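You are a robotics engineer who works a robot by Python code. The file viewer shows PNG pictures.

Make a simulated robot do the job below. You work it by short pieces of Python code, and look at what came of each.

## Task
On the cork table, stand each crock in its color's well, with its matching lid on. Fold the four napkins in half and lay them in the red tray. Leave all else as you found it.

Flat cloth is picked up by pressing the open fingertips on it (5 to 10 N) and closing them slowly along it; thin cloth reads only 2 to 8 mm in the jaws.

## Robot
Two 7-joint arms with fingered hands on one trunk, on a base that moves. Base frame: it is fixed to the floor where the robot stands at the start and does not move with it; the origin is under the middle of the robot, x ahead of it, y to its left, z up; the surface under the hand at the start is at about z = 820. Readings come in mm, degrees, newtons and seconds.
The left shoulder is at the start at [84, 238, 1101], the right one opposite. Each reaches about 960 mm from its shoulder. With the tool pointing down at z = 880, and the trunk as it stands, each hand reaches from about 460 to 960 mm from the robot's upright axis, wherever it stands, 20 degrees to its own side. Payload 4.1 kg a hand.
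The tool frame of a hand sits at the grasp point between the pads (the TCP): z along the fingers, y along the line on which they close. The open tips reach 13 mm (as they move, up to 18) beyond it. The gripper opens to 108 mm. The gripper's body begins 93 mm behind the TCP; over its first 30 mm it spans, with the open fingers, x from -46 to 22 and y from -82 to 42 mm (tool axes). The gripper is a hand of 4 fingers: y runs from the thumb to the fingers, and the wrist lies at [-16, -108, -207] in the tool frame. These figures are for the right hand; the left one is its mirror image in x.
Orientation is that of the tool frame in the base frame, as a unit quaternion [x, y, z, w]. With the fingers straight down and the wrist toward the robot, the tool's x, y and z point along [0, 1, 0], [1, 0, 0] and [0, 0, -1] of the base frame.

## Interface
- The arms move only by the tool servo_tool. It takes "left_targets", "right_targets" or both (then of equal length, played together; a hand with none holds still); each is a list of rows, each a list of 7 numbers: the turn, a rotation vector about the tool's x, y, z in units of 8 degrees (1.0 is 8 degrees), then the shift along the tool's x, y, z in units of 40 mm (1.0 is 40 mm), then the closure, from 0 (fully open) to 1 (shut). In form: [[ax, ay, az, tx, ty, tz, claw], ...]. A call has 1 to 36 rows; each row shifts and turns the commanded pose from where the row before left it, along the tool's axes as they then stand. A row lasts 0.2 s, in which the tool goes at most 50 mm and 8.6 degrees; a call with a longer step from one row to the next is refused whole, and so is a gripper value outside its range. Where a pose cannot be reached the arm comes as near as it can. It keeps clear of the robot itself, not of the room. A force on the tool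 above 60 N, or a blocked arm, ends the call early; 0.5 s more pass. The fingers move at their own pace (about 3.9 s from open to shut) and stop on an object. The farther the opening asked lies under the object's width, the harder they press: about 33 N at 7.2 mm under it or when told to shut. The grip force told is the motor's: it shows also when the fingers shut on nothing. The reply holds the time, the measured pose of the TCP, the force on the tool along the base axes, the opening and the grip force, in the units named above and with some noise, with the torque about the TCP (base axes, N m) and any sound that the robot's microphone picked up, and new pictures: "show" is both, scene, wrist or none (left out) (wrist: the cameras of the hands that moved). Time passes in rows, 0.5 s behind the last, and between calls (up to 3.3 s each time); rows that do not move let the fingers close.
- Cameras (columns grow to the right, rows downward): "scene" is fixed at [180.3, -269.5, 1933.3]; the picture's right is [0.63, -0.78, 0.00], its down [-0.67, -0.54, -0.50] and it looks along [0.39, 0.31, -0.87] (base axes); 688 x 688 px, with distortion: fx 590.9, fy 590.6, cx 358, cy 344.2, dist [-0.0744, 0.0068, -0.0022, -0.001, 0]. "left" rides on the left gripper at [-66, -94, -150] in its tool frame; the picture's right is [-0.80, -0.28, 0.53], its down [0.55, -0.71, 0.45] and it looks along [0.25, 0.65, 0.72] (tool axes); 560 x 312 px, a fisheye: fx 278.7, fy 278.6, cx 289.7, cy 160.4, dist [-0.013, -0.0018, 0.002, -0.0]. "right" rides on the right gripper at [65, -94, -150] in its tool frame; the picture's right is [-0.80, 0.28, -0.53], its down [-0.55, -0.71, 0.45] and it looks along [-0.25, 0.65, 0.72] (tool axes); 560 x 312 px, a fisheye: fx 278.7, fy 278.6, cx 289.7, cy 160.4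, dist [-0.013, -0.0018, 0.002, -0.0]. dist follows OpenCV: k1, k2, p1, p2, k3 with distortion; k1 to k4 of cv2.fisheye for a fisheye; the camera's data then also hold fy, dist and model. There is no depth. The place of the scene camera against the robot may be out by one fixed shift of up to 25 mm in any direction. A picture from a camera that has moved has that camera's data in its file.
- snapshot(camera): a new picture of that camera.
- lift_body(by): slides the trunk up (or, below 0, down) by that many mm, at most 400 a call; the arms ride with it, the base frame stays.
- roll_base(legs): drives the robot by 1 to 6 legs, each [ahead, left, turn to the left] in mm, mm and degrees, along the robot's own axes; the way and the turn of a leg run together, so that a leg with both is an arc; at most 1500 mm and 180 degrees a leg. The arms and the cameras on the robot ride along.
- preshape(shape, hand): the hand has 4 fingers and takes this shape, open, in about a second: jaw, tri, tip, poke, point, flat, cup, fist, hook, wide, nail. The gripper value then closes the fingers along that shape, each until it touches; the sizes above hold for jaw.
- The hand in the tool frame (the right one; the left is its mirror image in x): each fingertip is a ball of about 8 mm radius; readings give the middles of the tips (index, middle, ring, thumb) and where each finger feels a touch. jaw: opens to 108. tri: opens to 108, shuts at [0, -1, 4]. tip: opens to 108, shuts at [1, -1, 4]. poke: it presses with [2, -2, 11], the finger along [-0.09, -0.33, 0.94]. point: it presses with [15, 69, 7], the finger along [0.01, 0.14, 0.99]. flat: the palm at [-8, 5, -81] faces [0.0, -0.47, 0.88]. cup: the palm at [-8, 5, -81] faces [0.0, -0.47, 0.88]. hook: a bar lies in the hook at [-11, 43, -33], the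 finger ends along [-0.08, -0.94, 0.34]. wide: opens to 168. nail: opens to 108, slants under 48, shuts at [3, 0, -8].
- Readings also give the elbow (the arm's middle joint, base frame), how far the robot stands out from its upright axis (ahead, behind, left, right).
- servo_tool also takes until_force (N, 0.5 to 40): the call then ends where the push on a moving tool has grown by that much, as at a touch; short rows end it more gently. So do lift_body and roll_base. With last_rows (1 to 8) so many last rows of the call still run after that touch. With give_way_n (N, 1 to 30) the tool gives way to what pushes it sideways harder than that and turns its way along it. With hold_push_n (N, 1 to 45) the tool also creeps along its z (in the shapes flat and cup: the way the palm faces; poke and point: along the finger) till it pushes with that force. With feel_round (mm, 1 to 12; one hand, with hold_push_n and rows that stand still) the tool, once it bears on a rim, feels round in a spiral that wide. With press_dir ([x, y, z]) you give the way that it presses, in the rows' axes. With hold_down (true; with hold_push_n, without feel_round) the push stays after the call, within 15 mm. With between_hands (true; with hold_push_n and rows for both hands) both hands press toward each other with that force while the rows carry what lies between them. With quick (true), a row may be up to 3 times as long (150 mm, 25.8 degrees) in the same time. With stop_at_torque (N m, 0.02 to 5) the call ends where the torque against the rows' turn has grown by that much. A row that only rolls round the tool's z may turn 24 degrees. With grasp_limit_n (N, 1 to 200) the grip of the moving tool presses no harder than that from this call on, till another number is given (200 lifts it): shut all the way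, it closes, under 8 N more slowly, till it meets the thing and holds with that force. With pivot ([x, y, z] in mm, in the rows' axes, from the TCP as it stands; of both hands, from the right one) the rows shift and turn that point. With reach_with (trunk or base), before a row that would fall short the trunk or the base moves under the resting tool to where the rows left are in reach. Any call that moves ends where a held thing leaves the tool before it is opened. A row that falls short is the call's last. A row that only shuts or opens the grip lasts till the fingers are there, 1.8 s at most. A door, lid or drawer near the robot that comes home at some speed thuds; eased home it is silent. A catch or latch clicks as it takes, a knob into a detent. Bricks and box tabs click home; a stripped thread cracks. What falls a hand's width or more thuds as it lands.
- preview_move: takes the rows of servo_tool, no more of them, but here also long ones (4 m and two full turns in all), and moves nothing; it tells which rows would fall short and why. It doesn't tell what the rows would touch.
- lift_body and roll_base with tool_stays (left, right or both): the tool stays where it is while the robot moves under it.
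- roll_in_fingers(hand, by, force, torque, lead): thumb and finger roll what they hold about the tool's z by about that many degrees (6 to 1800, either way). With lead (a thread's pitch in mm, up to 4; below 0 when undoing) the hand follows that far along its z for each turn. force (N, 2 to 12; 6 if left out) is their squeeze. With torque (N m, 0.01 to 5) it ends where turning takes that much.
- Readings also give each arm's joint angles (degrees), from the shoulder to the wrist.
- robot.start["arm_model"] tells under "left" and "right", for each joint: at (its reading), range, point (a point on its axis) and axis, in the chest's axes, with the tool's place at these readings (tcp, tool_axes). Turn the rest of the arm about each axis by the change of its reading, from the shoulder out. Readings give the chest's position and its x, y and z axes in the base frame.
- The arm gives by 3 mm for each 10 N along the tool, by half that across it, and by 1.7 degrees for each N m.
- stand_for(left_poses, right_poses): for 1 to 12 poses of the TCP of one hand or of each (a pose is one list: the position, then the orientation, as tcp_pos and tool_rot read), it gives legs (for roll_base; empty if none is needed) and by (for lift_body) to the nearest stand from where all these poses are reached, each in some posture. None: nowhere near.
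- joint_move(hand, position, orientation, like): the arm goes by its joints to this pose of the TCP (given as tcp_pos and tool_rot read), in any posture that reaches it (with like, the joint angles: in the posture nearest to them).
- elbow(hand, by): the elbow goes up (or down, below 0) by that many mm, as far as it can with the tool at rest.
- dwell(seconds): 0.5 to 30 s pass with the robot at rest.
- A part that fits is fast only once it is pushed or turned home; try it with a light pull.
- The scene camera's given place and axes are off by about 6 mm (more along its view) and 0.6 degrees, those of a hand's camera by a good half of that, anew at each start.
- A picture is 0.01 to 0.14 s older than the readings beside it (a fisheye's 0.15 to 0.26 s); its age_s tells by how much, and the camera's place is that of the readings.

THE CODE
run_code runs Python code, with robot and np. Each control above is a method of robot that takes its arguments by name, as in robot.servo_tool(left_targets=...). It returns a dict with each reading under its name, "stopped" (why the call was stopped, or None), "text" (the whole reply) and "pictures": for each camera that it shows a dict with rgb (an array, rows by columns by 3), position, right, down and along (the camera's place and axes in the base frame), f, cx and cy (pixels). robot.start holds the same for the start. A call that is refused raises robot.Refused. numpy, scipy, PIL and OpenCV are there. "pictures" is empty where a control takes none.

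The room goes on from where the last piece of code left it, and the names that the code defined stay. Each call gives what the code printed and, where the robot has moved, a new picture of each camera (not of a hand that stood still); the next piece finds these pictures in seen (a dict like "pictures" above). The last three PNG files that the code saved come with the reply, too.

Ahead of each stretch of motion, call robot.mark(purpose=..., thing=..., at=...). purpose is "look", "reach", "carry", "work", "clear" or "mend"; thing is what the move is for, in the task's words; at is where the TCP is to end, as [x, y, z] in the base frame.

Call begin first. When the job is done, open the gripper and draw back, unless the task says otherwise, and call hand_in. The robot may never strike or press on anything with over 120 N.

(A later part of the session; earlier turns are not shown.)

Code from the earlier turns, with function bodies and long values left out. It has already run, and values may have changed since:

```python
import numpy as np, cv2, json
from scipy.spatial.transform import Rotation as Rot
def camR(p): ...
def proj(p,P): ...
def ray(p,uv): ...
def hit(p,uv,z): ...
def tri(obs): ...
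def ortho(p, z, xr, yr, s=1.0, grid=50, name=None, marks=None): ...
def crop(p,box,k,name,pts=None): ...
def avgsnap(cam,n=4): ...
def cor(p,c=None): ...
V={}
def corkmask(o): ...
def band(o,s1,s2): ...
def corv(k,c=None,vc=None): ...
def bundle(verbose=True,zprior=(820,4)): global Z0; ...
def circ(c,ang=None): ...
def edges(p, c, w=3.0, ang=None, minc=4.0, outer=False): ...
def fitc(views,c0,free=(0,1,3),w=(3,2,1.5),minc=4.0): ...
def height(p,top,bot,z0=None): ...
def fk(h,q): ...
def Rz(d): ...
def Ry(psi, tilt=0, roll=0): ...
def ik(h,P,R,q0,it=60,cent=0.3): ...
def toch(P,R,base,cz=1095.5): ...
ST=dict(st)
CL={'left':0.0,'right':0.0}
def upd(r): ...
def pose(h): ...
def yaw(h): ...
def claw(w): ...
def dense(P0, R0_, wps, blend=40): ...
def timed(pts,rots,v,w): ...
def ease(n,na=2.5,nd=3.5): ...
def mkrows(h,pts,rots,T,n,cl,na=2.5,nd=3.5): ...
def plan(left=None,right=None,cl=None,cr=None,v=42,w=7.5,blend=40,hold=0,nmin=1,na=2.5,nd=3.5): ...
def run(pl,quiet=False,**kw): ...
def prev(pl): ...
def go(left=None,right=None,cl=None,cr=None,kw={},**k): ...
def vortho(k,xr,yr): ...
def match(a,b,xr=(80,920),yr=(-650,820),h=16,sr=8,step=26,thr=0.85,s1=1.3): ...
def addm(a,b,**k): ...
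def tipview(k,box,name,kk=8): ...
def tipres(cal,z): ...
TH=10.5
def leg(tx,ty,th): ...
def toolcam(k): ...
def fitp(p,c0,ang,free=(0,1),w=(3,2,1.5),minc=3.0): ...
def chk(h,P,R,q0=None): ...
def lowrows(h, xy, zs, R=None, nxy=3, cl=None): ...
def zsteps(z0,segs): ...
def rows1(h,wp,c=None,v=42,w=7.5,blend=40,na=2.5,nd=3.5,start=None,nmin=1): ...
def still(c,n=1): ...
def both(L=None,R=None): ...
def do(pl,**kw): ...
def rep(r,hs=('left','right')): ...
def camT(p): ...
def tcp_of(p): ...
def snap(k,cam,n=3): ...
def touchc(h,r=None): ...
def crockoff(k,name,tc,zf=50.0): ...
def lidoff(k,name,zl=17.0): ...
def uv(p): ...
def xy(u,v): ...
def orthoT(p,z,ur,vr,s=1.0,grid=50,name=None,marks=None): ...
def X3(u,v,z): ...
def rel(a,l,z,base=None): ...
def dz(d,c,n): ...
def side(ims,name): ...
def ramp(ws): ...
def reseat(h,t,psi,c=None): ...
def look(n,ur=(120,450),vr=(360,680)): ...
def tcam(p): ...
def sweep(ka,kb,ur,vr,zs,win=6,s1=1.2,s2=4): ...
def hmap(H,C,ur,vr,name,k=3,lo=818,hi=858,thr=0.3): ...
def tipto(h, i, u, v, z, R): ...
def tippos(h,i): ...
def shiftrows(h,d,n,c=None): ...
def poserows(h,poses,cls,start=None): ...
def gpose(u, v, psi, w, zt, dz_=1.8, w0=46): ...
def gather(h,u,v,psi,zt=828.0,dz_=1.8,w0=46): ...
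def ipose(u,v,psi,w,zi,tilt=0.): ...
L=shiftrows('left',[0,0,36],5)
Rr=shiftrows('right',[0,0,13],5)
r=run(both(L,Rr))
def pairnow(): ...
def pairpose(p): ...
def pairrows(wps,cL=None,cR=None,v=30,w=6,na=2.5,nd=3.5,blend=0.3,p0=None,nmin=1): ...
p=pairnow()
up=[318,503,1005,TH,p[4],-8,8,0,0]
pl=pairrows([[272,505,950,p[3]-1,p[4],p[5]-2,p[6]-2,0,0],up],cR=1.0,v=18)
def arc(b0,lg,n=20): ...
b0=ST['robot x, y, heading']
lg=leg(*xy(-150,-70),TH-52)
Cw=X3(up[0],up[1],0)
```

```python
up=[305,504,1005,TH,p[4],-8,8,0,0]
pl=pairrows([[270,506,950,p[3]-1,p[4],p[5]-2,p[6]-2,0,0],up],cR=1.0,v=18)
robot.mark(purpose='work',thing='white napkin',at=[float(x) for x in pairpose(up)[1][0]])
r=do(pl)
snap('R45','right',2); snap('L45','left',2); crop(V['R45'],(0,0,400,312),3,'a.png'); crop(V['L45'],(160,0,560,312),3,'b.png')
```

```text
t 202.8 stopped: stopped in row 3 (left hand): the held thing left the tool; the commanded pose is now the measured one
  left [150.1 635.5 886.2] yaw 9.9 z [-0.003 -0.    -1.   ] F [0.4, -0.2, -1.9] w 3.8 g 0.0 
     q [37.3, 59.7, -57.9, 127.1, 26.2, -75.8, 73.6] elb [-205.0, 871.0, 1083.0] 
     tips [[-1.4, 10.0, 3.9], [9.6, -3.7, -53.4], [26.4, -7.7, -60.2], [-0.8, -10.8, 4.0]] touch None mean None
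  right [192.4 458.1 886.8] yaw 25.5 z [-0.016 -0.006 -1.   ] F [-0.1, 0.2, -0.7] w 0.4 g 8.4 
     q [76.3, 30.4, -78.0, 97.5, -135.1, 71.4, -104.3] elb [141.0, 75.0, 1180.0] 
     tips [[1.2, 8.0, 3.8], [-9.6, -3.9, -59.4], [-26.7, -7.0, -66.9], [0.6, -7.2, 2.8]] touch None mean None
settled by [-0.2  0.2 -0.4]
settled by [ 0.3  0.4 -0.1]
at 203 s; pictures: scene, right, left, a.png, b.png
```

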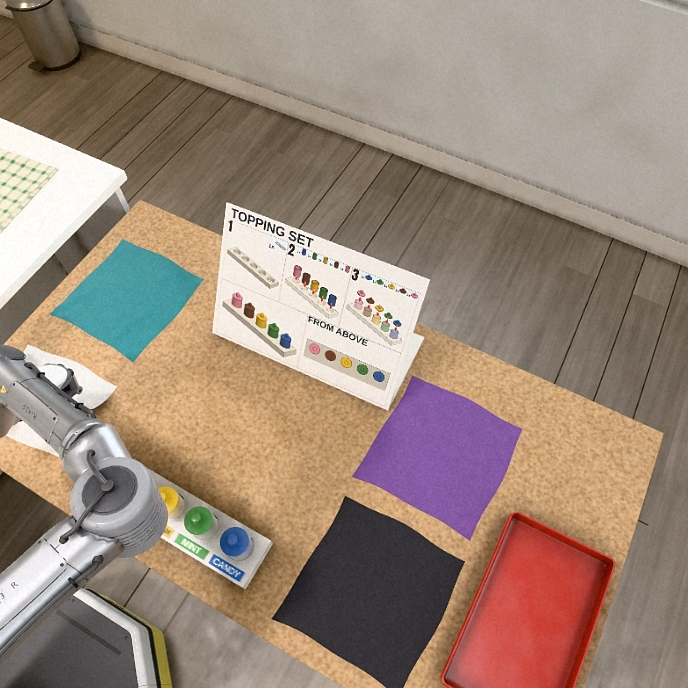

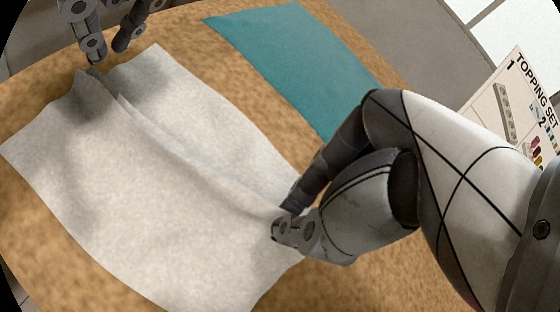

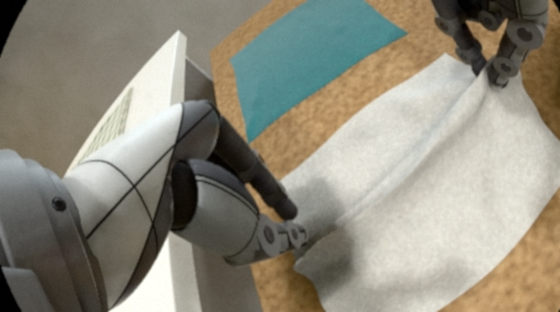

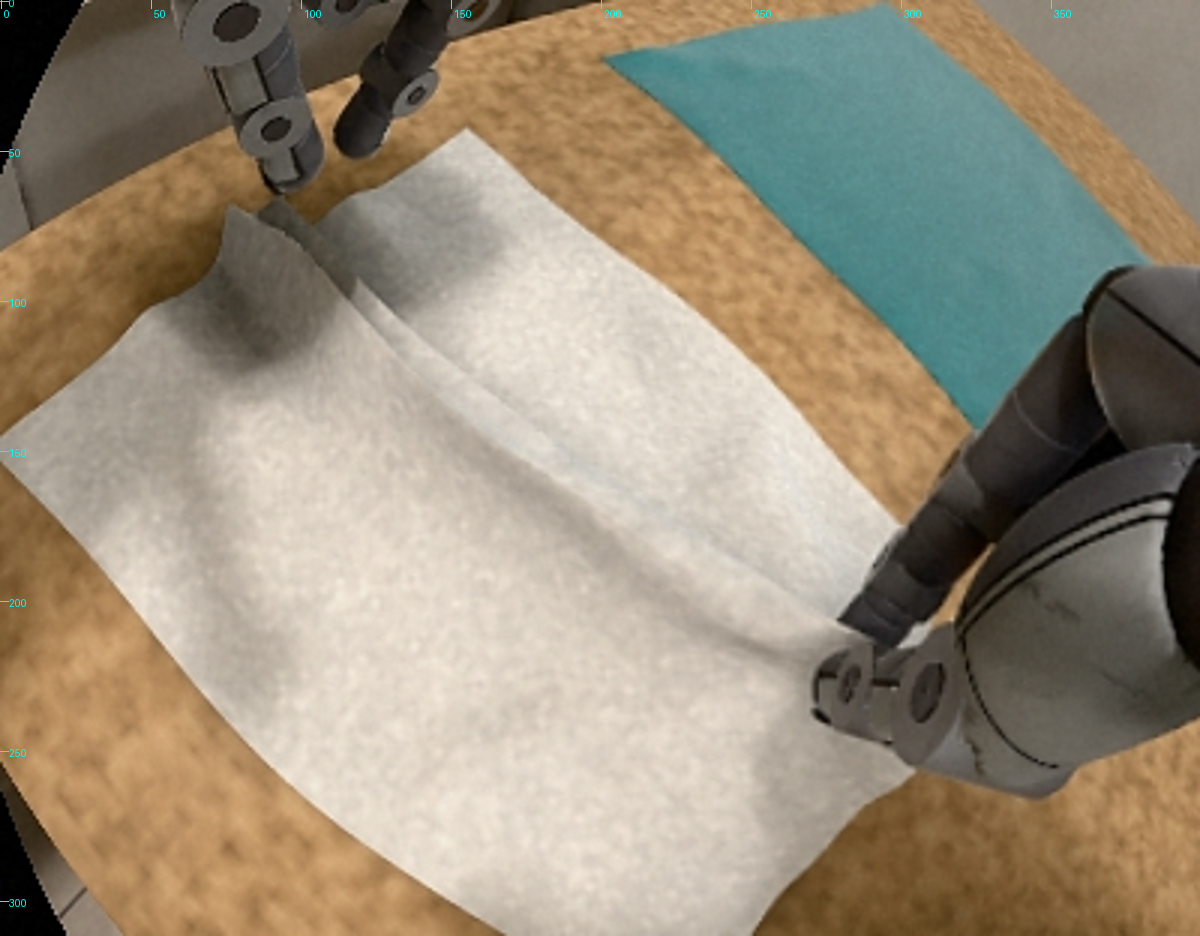

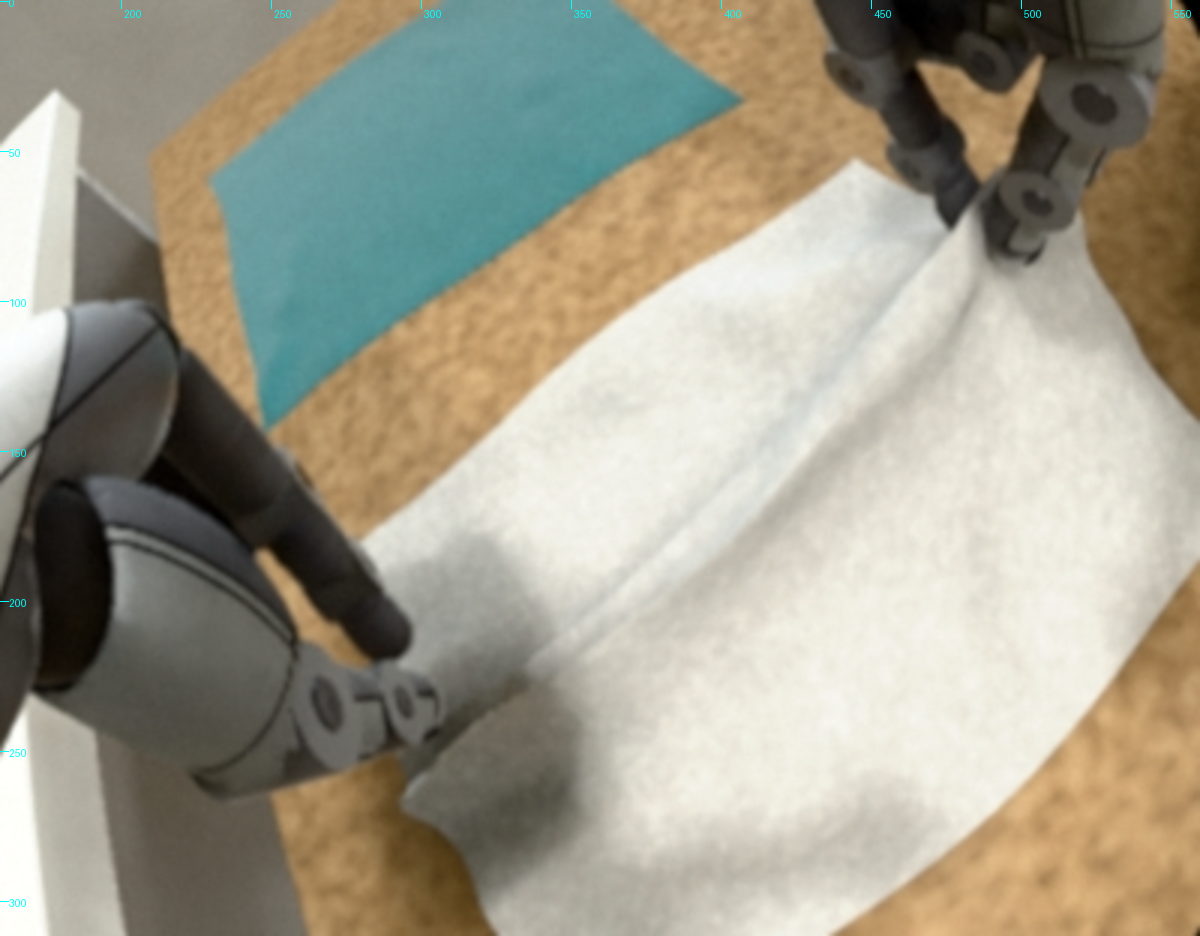

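```python
A,B=corv('R45'),corv('L45')
for a,b in [((76.5,69),(294,267)),((92,67),(293,253)),((118.5,93),(335,221)),((100,84),(318,236))]:
    X,e=tri([(A,a),(B,b)]); print(np.r_[uv(X),X[2]].round(1),e)
H,C=sweep('L45','R45',(150,380),(400,640),np.arange(816,890,1.0),win=5)
hmap(H,C,(150,380),(400,640),'c.png',k=4,lo=818,hi=878,thr=0.25)
crop(V['R45'],(40,30,180,140),7,'a.png'); crop(V['L45'],(270,180,400,300),7,'b.png')
print([tippos('left',i) for i in (0,3)],[tippos('right',i) for i in (0,3)])
```

```text
[247.  625.7 843.4] [array([ 0.1, -0.1]), array([0. , 0.1])]
[264.  627.1 833.8] [array([-0.5,  0.5]), array([-0.4, -0.6])]
[263.5 577.6 846.4] [array([-0.1,  0.1]), array([-0.1, -0.2])]
[256.2 593.9 849.2] [array([ 1.6, -1.7]), array([1.4, 2. ])]
[array([273.7, 596.3, 882.2]), array([252.9, 597.1, 882.1])] [array([279.9, 418.8, 882.5]), array([265.4, 414.3, 883.8])]
at 203 s; pictures: c.png, a.png, b.png
```

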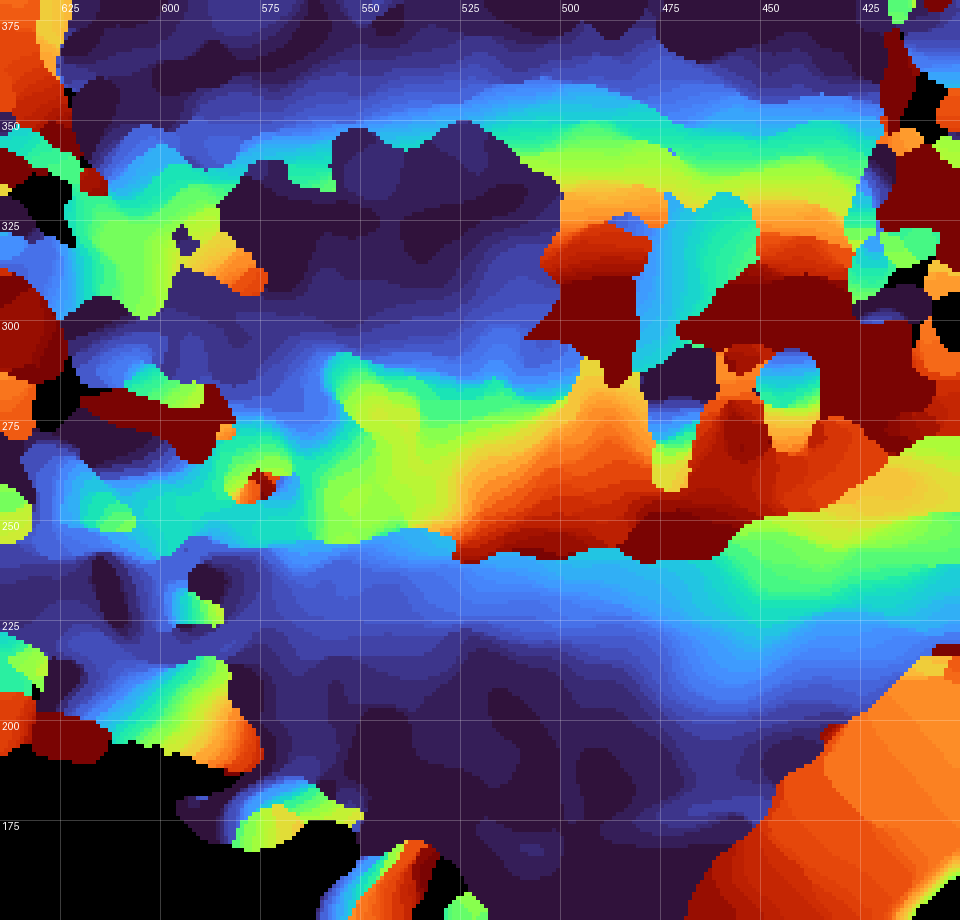

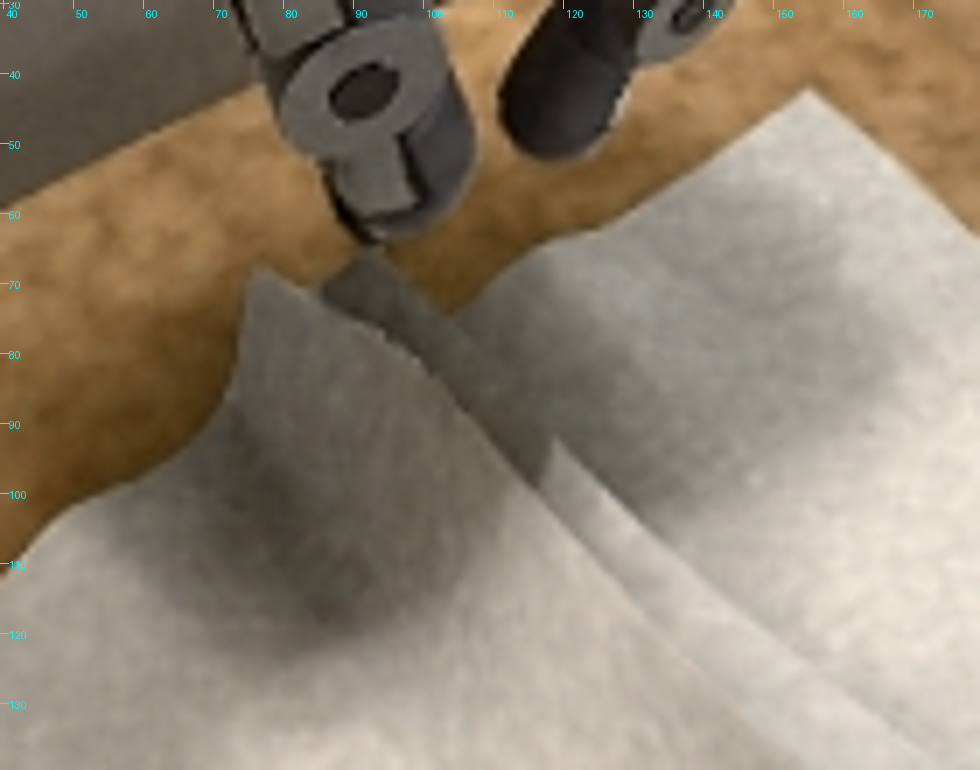

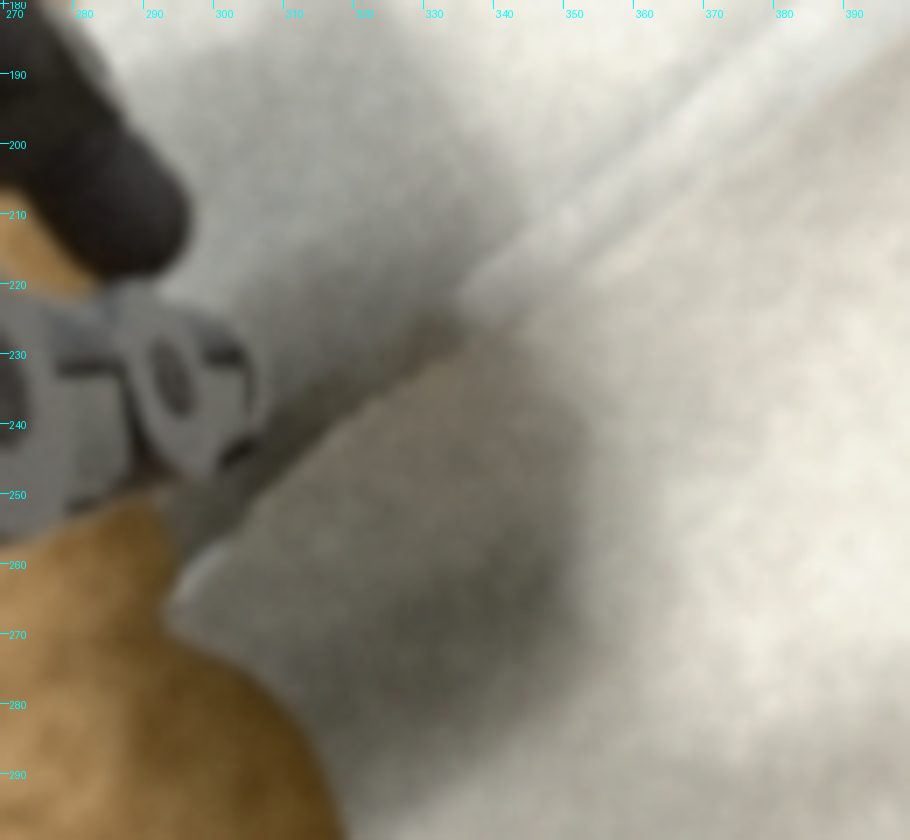

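```python
def T3(X): return np.r_[uv(X),X[2]].round(1)
for p_ in [(0,145),(48,103),(62,97),(72,86),(105,75),(116,65),(126,62),(155,43)]: print(p_,T3(hit(A,p_,821.5)))
snap('S45','scene',3)
side([orthoT(corv(k),821,(120,420),(360,680),1.8) for k in ('L45','R45','S45')],'c.png')
crop(V['L45'],(400,20,560,220),5,'b.png'); crop(V['R45'],(150,130,400,312),4,'a.png')
```

```text
(0, 145) [155.2 618.4 821.5]
(48, 103) [213.3 625.7 821.5]
(62, 97) [227.8 623.  821.5]
(72, 86) [241.9 628.4 821.5]
(105, 75) [276.3 620.6 821.5]
(116, 65) [292.8 625.8 821.5]
(126, 62) [304.1 623.6 821.5]
(155, 43) [348.6 631.9 821.5]
at 203 s; pictures: c.png, b.png, a.png
```

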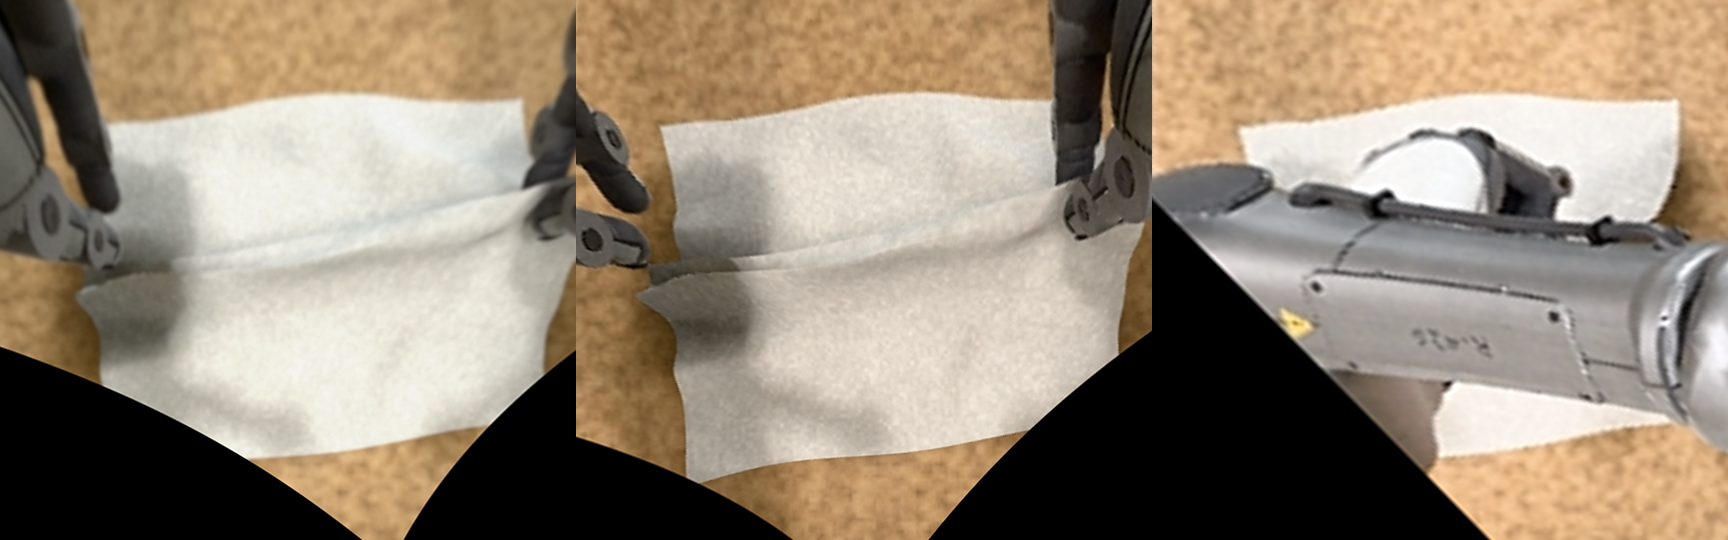

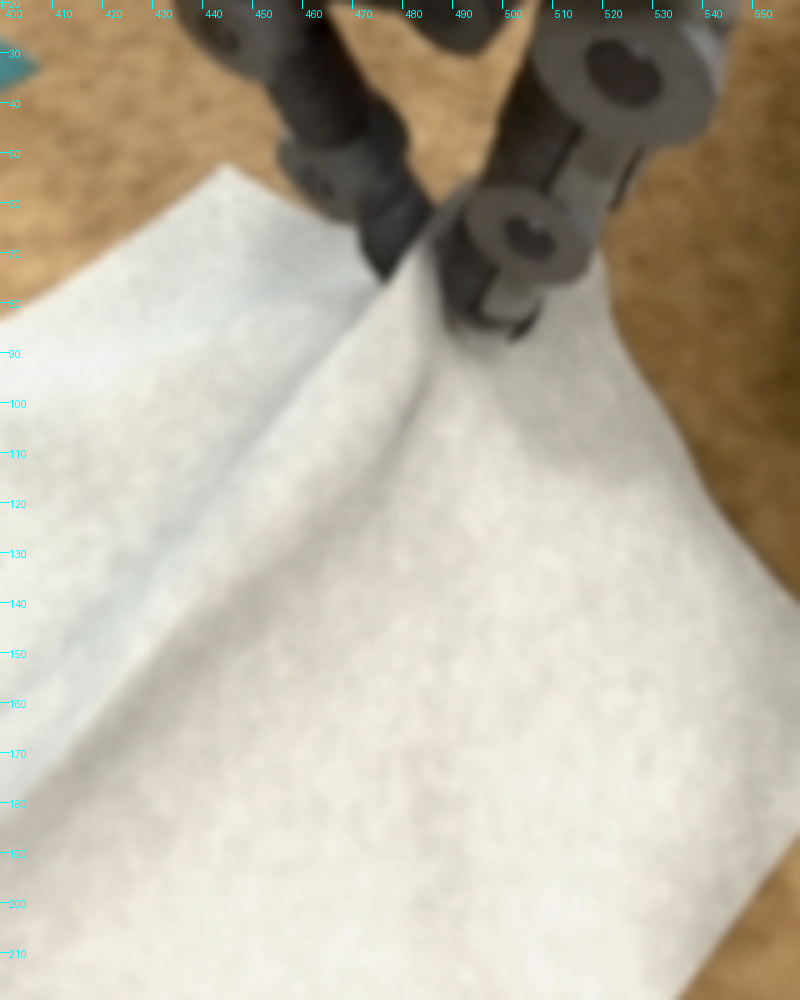

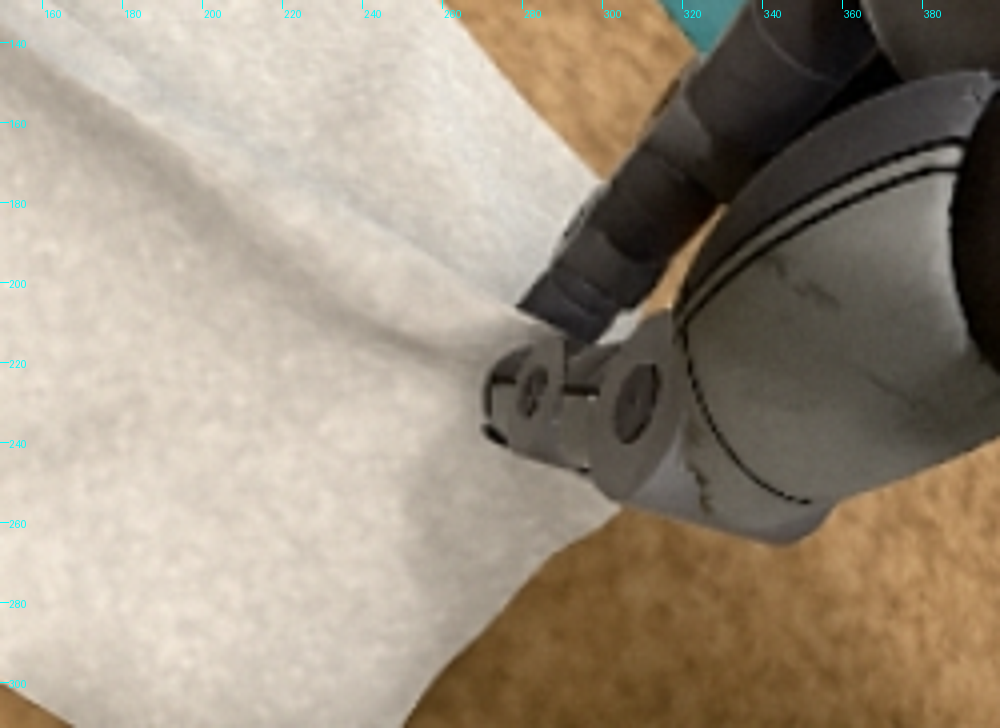

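```python
Pg=X3(257.5,594,836.5); Rg=Ry(9.0)
robot.mark(purpose='mend',thing='white napkin',at=[float(x) for x in Pg])
L=rows1('left',[(X3(258,595,866),None),(Pg,Rg)],c=claw(36),v=9,nmin=8)
L+=still(1.0,2)
r=run(both(L,None),grasp_limit_n=10)
print([tippos('left',i) for i in (0,3)], ST['left_touch'])
snap('R46','right',2); snap('L46','left',2); crop(V['R46'],(30,30,200,170),6,'a.png'); crop(V['L46'],(160,0,560,312),3,'b.png')
```

```text
t 207.6 stopped: None
  left [145.2 630.7 836.9] yaw 8.9 z [ 0.003  0.003 -1.   ] F [-0.4, 0.2, 2.8] w 0.0 g 10.1 
     q [33.0, 56.8, -60.1, 123.1, 19.5, -71.6, 73.0] elb [-216.0, 860.0, 1054.0] 
     tips [[-6.5, 2.4, 4.4], [9.6, -4.1, -58.6], [26.8, -7.8, -65.8], [-0.8, -9.1, 3.2]] touch None mean [-0.51, 0.39, 2.45]
[array([259.9, 587.1, 832.5]), array([248.6, 593.1, 833.7])] [[-3.9, 55.4, 11.7], None, None, None]
at 208 s; pictures: scene, left, a.png, b.png
```

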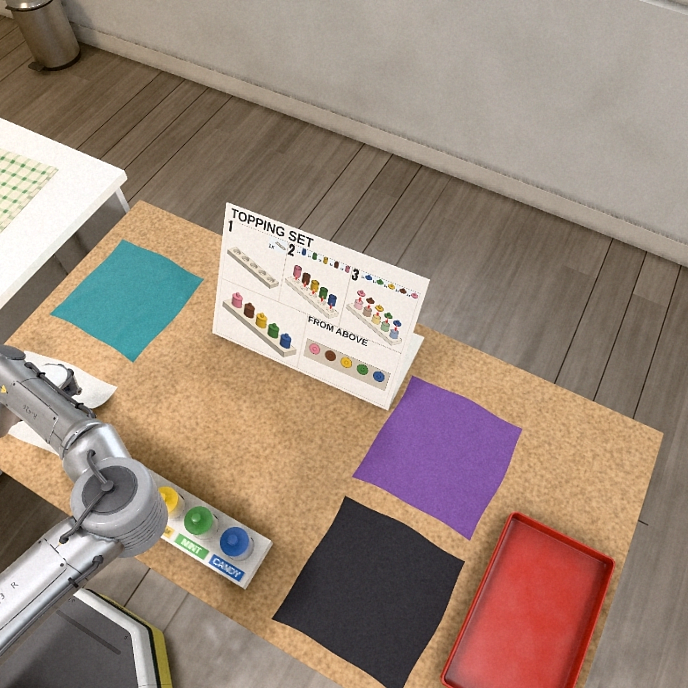

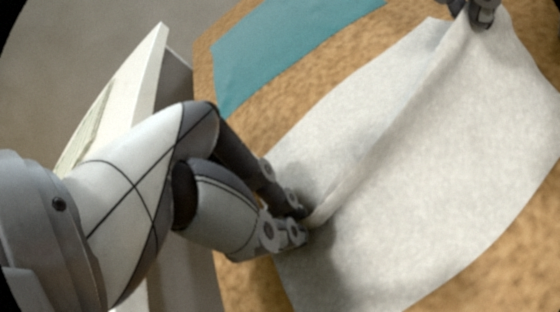

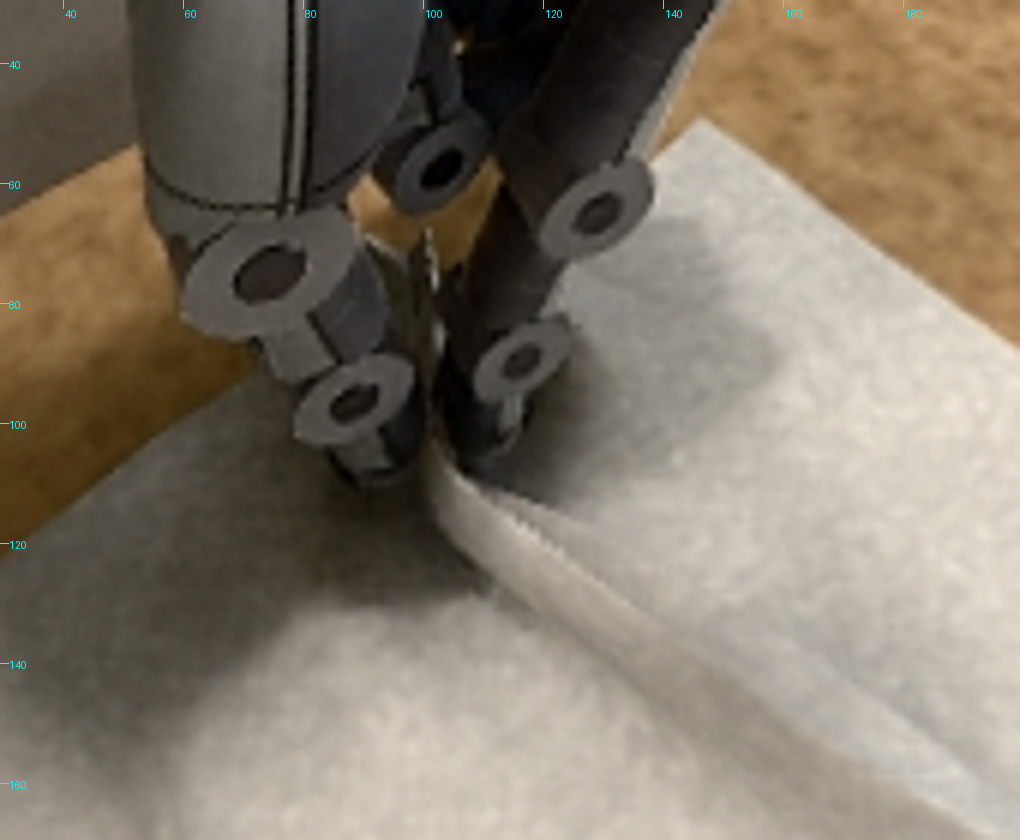

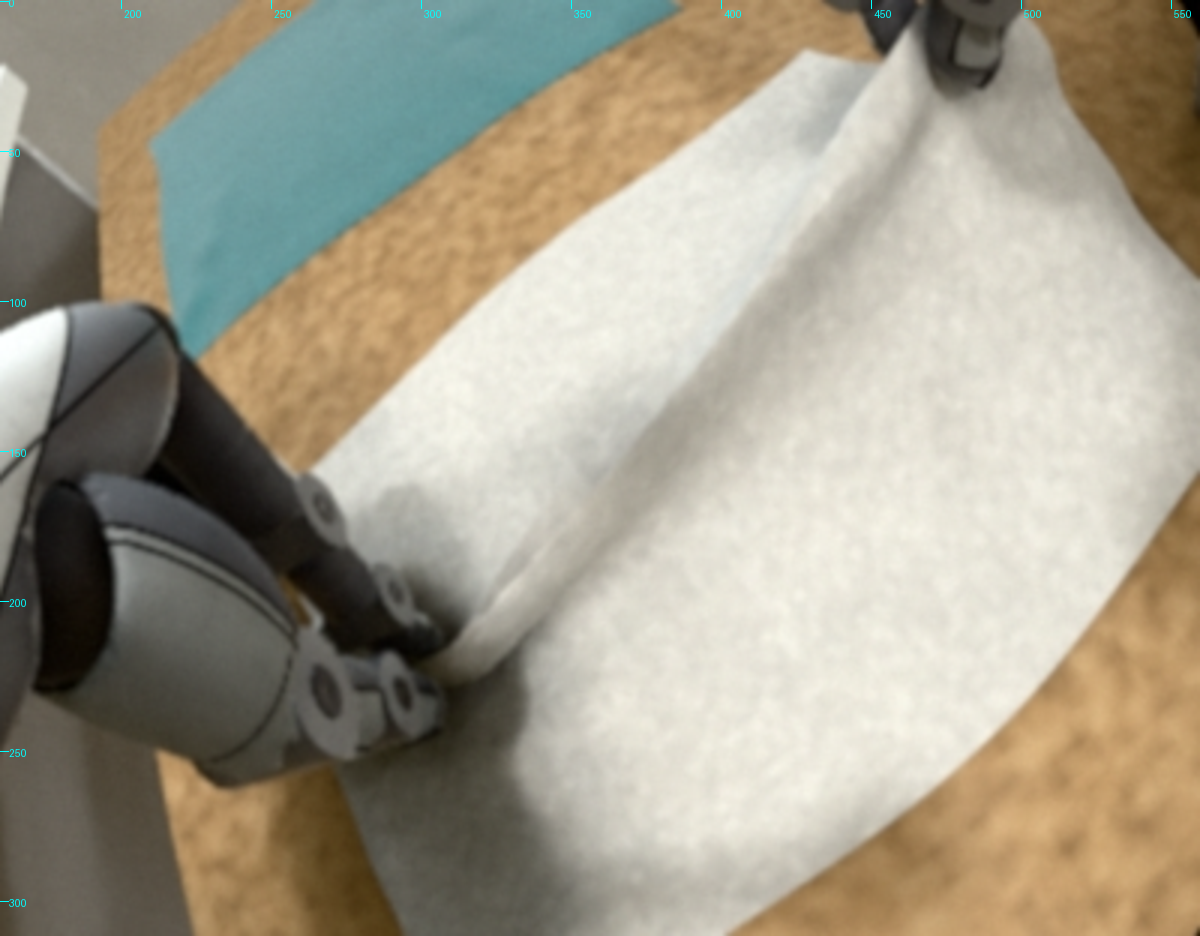

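```python
p=pairnow(); print(p.round(1))
up=[305,504,1005,TH,89.5,-8,8,0,0]
pl=pairrows([[266,505,892,p[3]-1,89.5,p[5],p[6],0,0],[270,505,955,p[3]-3,89.5,p[5]-1,p[6]-1,0,0],up],v=16)
robot.mark(purpose='work',thing='white napkin',at=[float(x) for x in pairpose(up)[1][0]])
r=do(pl,grasp_limit_n=8)
snap('R47','right',2); snap('L47','left',2); crop(V['R47'],(0,0,400,312),3,'a.png'); crop(V['L47'],(160,0,560,312),3,'b.png')
```

```text
[265.1 504.5 861.9  15.3  89.7  -6.4  10.3   0.  -24.8]
t 211.1 stopped: None
  left [ 192.3  639.  1004.9] yaw 2.5 z [-0.004 -0.002 -1.   ] F [-3.3, 1.3, -0.5] w 0.0 g 7.5 
     q [51.1, 64.1, -51.9, 126.5, 46.8, -76.5, 63.0] elb [-167.0, 879.0, 1160.0] 
     tips [[-1.5, 2.7, 3.4], [9.2, -2.7, -62.8], [28.1, -4.1, -70.1], [0.0, -11.4, 4.9]] touch None mean None
  right [ 224.1  463.4 1004.7] yaw 18.6 z [-0.003 -0.    -1.   ] F [0.4, -0.7, -1.9] w 0.4 g 8.2 
     q [85.7, 32.7, -72.1, 95.3, -125.2, 79.4, -104.6] elb [147.0, 81.0, 1251.0] 
     tips [[1.2, 8.0, 3.8], [-8.9, -3.3, -62.7], [-27.6, -4.6, -70.7], [0.6, -7.2, 2.8]] touch None mean None
settled by [-0.3  0.1 -0. ]
at 211 s; pictures: scene, right, left, a.png, b.png
```

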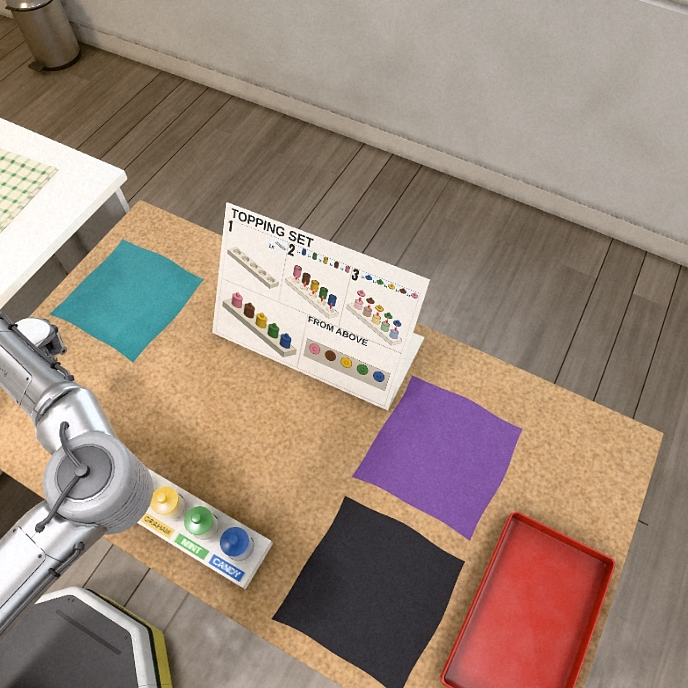

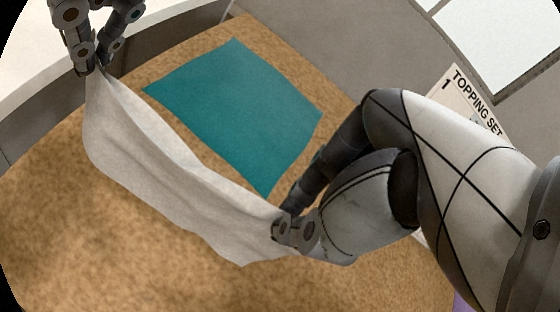

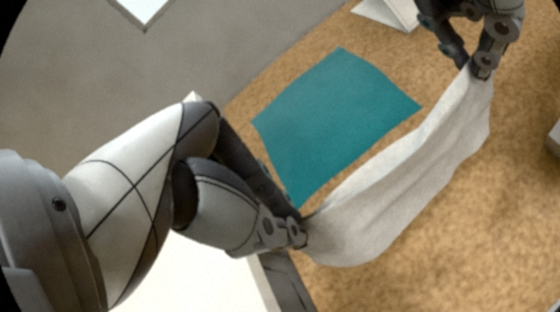

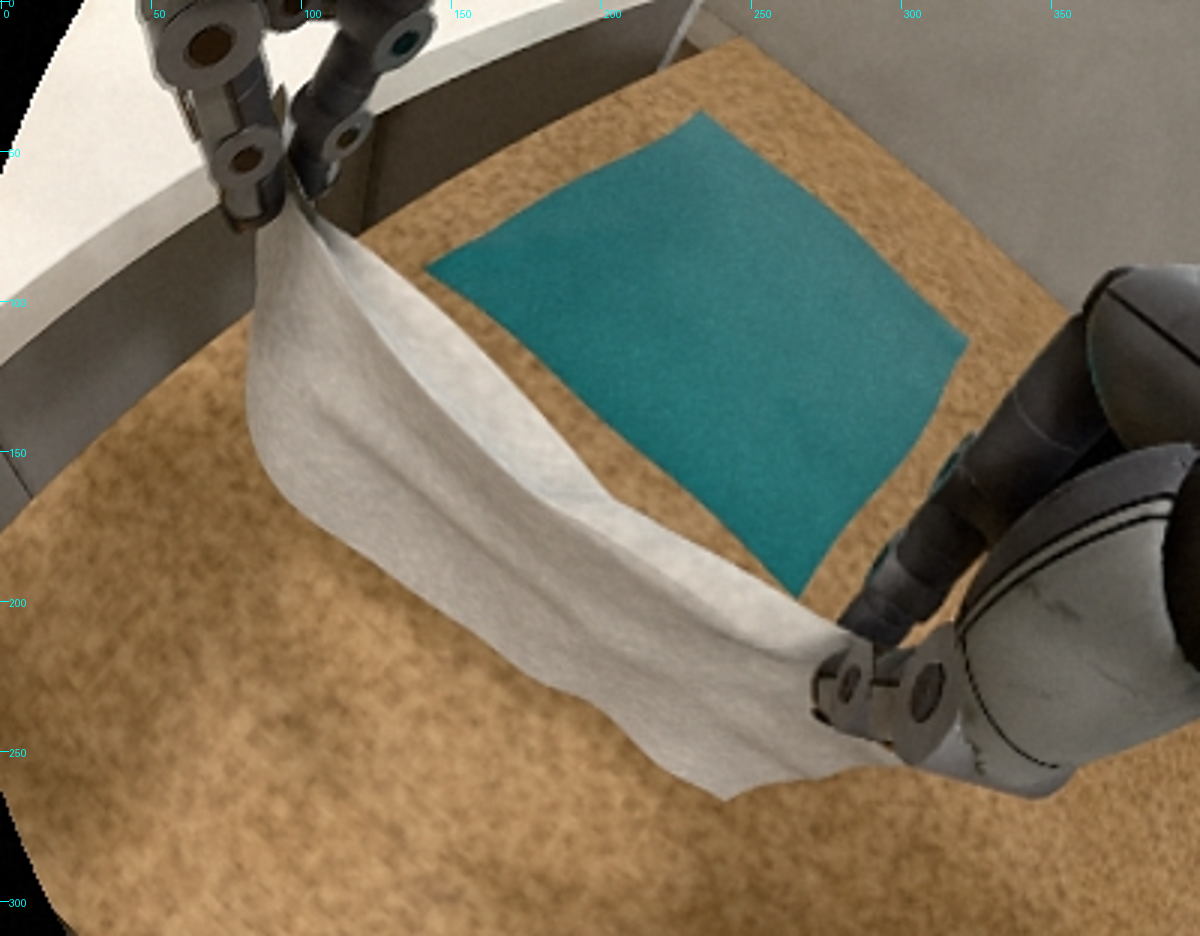

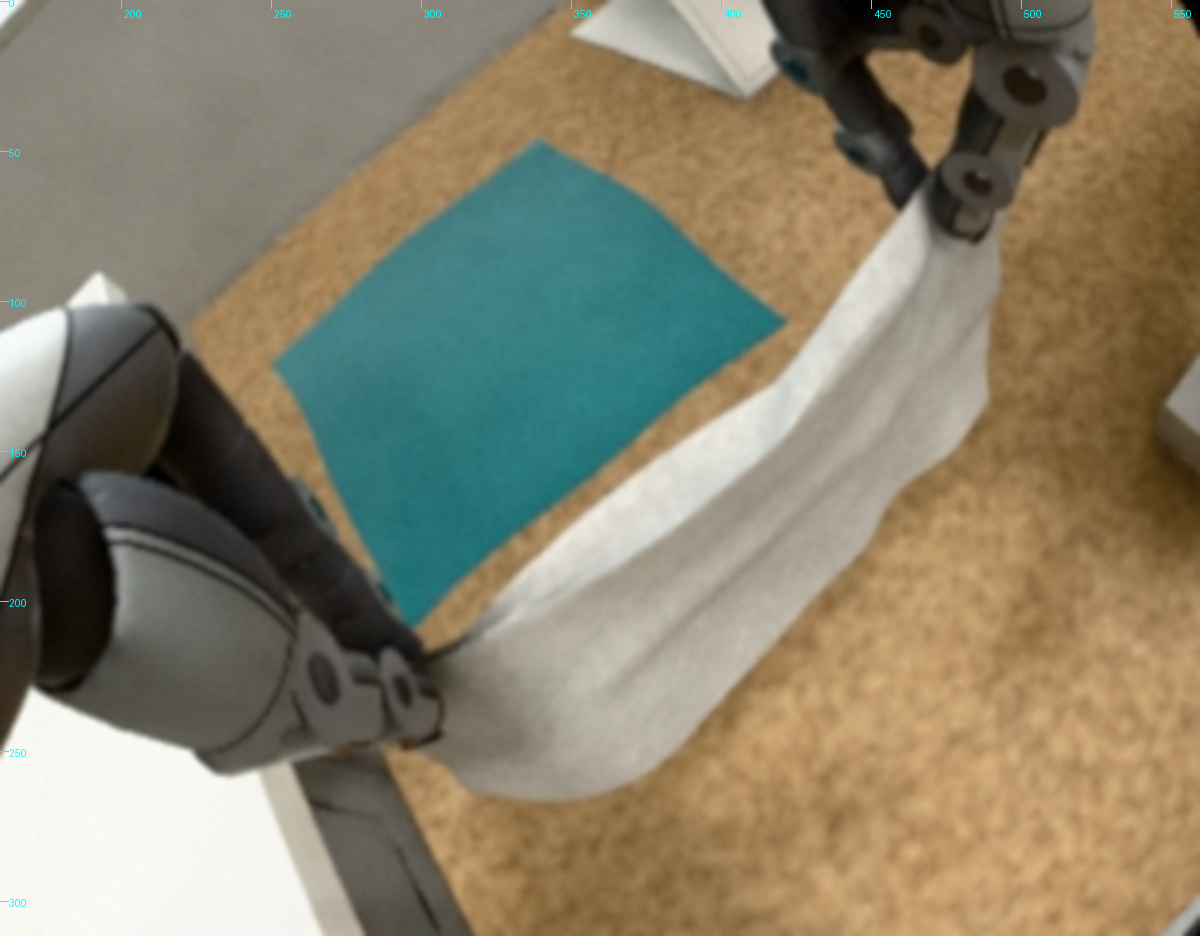

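```python
A,B=corv('R47'),corv('L47')
for a,b in [((242,267),(489,134)),((204,166),(418,127)),((199,235),(459,165))]:
    X,e=tri([(A,a),(B,b)]); print(T3(X),e)
def pairik(base,plist,cz=None,q0=None):
    cz=ST['chest position'][2] if cz is None else cz
    q={h:np.array(ST[h+'_joint angles']) for h in ('left','right')} if q0 is None else dict(q0)
    for p_ in plist:
        s=''
        for h,(P,R) in zip(('left','right'),pairpose(p_)):
            Pc,Rc=toch(P,R,base,cz); q[h],n,mg,pts=ik(h,Pc,Rc,q[h]); e=Rz(base[2])@pts[3]+[base[0],base[1],cz]
            s+=f' {h[0]} {q[h].round().astype(int)} e{n:.0f} m{mg:.0f} elb {T3(e).astype(int)}'
        print(s)
    return q
for bu,bv,hd in [(-150,-70,-52),(-170,-50,-56),(-150,-30,-62)]:
    base=[*xy(bu,bv),TH+hd]; print(bu,bv,hd)
    pairik(base,[[345,-500,1005,TH-60,90,-8,8,0,0],[345,-560,990,TH-75,90,-8,8,0,0],[344,-600,965,TH-90,90,-8,8,0,0],[344,-540,900,TH-90,90,-8,8,6,0],[344,-480,850,TH-90,90,-8,8,12,0]])
```

```text
[304.3 389.2 869.8] [array([-0.3,  0.5]), array([-0.4, -0.4])]
[306.  480.  985.7] [array([-0.1,  0.2]), array([-0.1, -0.2])]
[299.4 447.6 884.4] [array([-0.5,  0.7]), array([-0.6, -0.7])]
-150 -70 -52
 l [ 58  63 -59 118  52 -67  55] e0 m26 elb [ 466  -14 1182] r [ 101   32  -94   90 -114   67  -92] e0 m48 elb [ -87 -602 1342]
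 l [ 65  54 -63 100  63 -57  32] e0 m44 elb [ 455  -85 1182] r [ 102   31  -99   85 -111   70  -82] e0 m45 elb [ -77 -595 1343]
 l [ 69  44 -63  81  78 -53   3] e0 m62 elb [ 430 -153 1176] r [ 101   27 -102   79 -108   75  -71] e0 m40 elb [ -56 -585 1328]
 l [ 56  51 -62  93  67 -42   8] e0 m51 elb [ 446  -72 1128] r [ 101   16 -108   82 -114   78  -56] e0 m37 elb [  -3 -544 1300]
 l [ 43  56 -60 101  58 -31   9] e0 m43 elb [ 443    2 1092] r [ 100    3 -112   80 -116   83  -45] e0 m26 elb [  44 -488 1265]
-170 -50 -56
 l [ 55  66 -56 115  53 -65  53] e0 m29 elb [ 451  -11 1185] r [ 101   26  -93   80 -111   63  -99] e0 m49 elb [-106 -566 1331]
 l [ 63  57 -60  97  65 -56  29] e0 m47 elb [ 440  -84 1183] r [ 102   24  -98   74 -109   67  -89] e0 m47 elb [ -95 -558 1329]
 l [ 67  46 -61  77  80 -53  -1] e0 m62 elb [ 412 -155 1175] r [ 101   19 -100   67 -107   73  -79] e0 m42 elb [ -73 -546 1311]
 l [ 54  54 -59  90  71 -42   4] e0 m54 elb [ 430  -74 1130] r [ 100   10 -106   71 -114   76  -64] e0 m33 elb [ -31 -511 1284]
 l [ 42  59 -57  98  62 -30   6] e0 m46 elb [ 430    0 1099] r [  98    0 -110   70 -117   81  -53] e0 m23 elb [   8 -461 1250]
-150 -30 -62
 l [ 51  72 -54 119  52 -66  58] e0 m25 elb [ 478  -16 1193] r [ 102   22  -93   76 -110   60 -105] e0 m45 elb [-116 -537 1326]
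 l [ 59  63 -58 102  62 -57  34] e0 m42 elb [ 466  -85 1186] r [ 102   19  -97   70 -108   64  -95] e0 m42 elb [-103 -529 1323]
 l [ 64  53 -60  83  77 -52   6] e0 m61 elb [ 442 -152 1177] r [ 101   15  -99   62 -107   71  -85] e0 m38 elb [ -80 -516 1304]
 l [ 50  60 -59  95  66 -40  11] e0 m49 elb [ 459  -73 1137] r [ 100    7 -105   68 -114   73  -68] e0 m30 elb [ -43 -487 1279]
 l [ 36  64 -56 102  54 -28  16] e0 m42 elb [ 458    0 1106] r [  99   -3 -109   69 -120   79  -57] e0 m20 elb [  -4 -443 1246]
at 211 s; pictures: none, as the robot has not moved
```

```python
lg=leg(*xy(-150,-70),TH-52)
robot.mark(purpose='carry',thing='white napkin',at=[float(x) for x in X3(287,-526,1005)])
r=upd(robot.roll_base(legs=[lg])); rep(r,['left','right']); print(ST['robot x, y, heading'],uv(np.r_[ST['robot x, y, heading'][:2],0]),pairnow().round(1))
snap('R48','right',2); snap('L48','left',2); snap('S48','scene',2); crop(V['R48'],(0,0,560,312),2,'a.png'); crop(V['L48'],(0,0,560,312),2,'b.png')
```

```text
t 214.7 stopped: None
  left [ 465.5 -339.2 1004.7] yaw -50.8 z [-0.003  0.001 -1.   ] F [0.3, 1.6, -0.9] w 0.0 g 8.2 
     q [51.0, 64.1, -51.9, 126.6, 46.8, -76.5, 63.0] elb [444.0, 93.0, 1160.0] 
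     tips [[-1.5, 2.7, 3.4], [9.2, -2.7, -62.8], [28.1, -4.1, -70.1], [0.4, -12.0, 4.9]] touch None mean None
  right [ 343.9 -470.2 1005. ] yaw -34.8 z [-0.001  0.002 -1.   ] F [0.1, 0.5, -0.3] w 0.4 g 7.6 
     q [85.7, 32.7, -72.1, 95.4, -125.2, 79.4, -104.6] elb [-9.0, -636.0, 1251.0] 
     tips [[1.2, 8.0, 3.8], [-8.9, -3.3, -62.7], [-27.6, -4.6, -70.7], [0.6, -7.2, 2.8]] touch None mean None
[-149.4, -91.3, -42.1] [-163.53638667  -62.54518555] [ 324.2 -471.7 1004.8  -42.9   89.4   -8.     8.     0.    -0.1]
settled by [-0.   0.4  0. ]
at 216 s; pictures: scene, right, left, a.png, b.png
```

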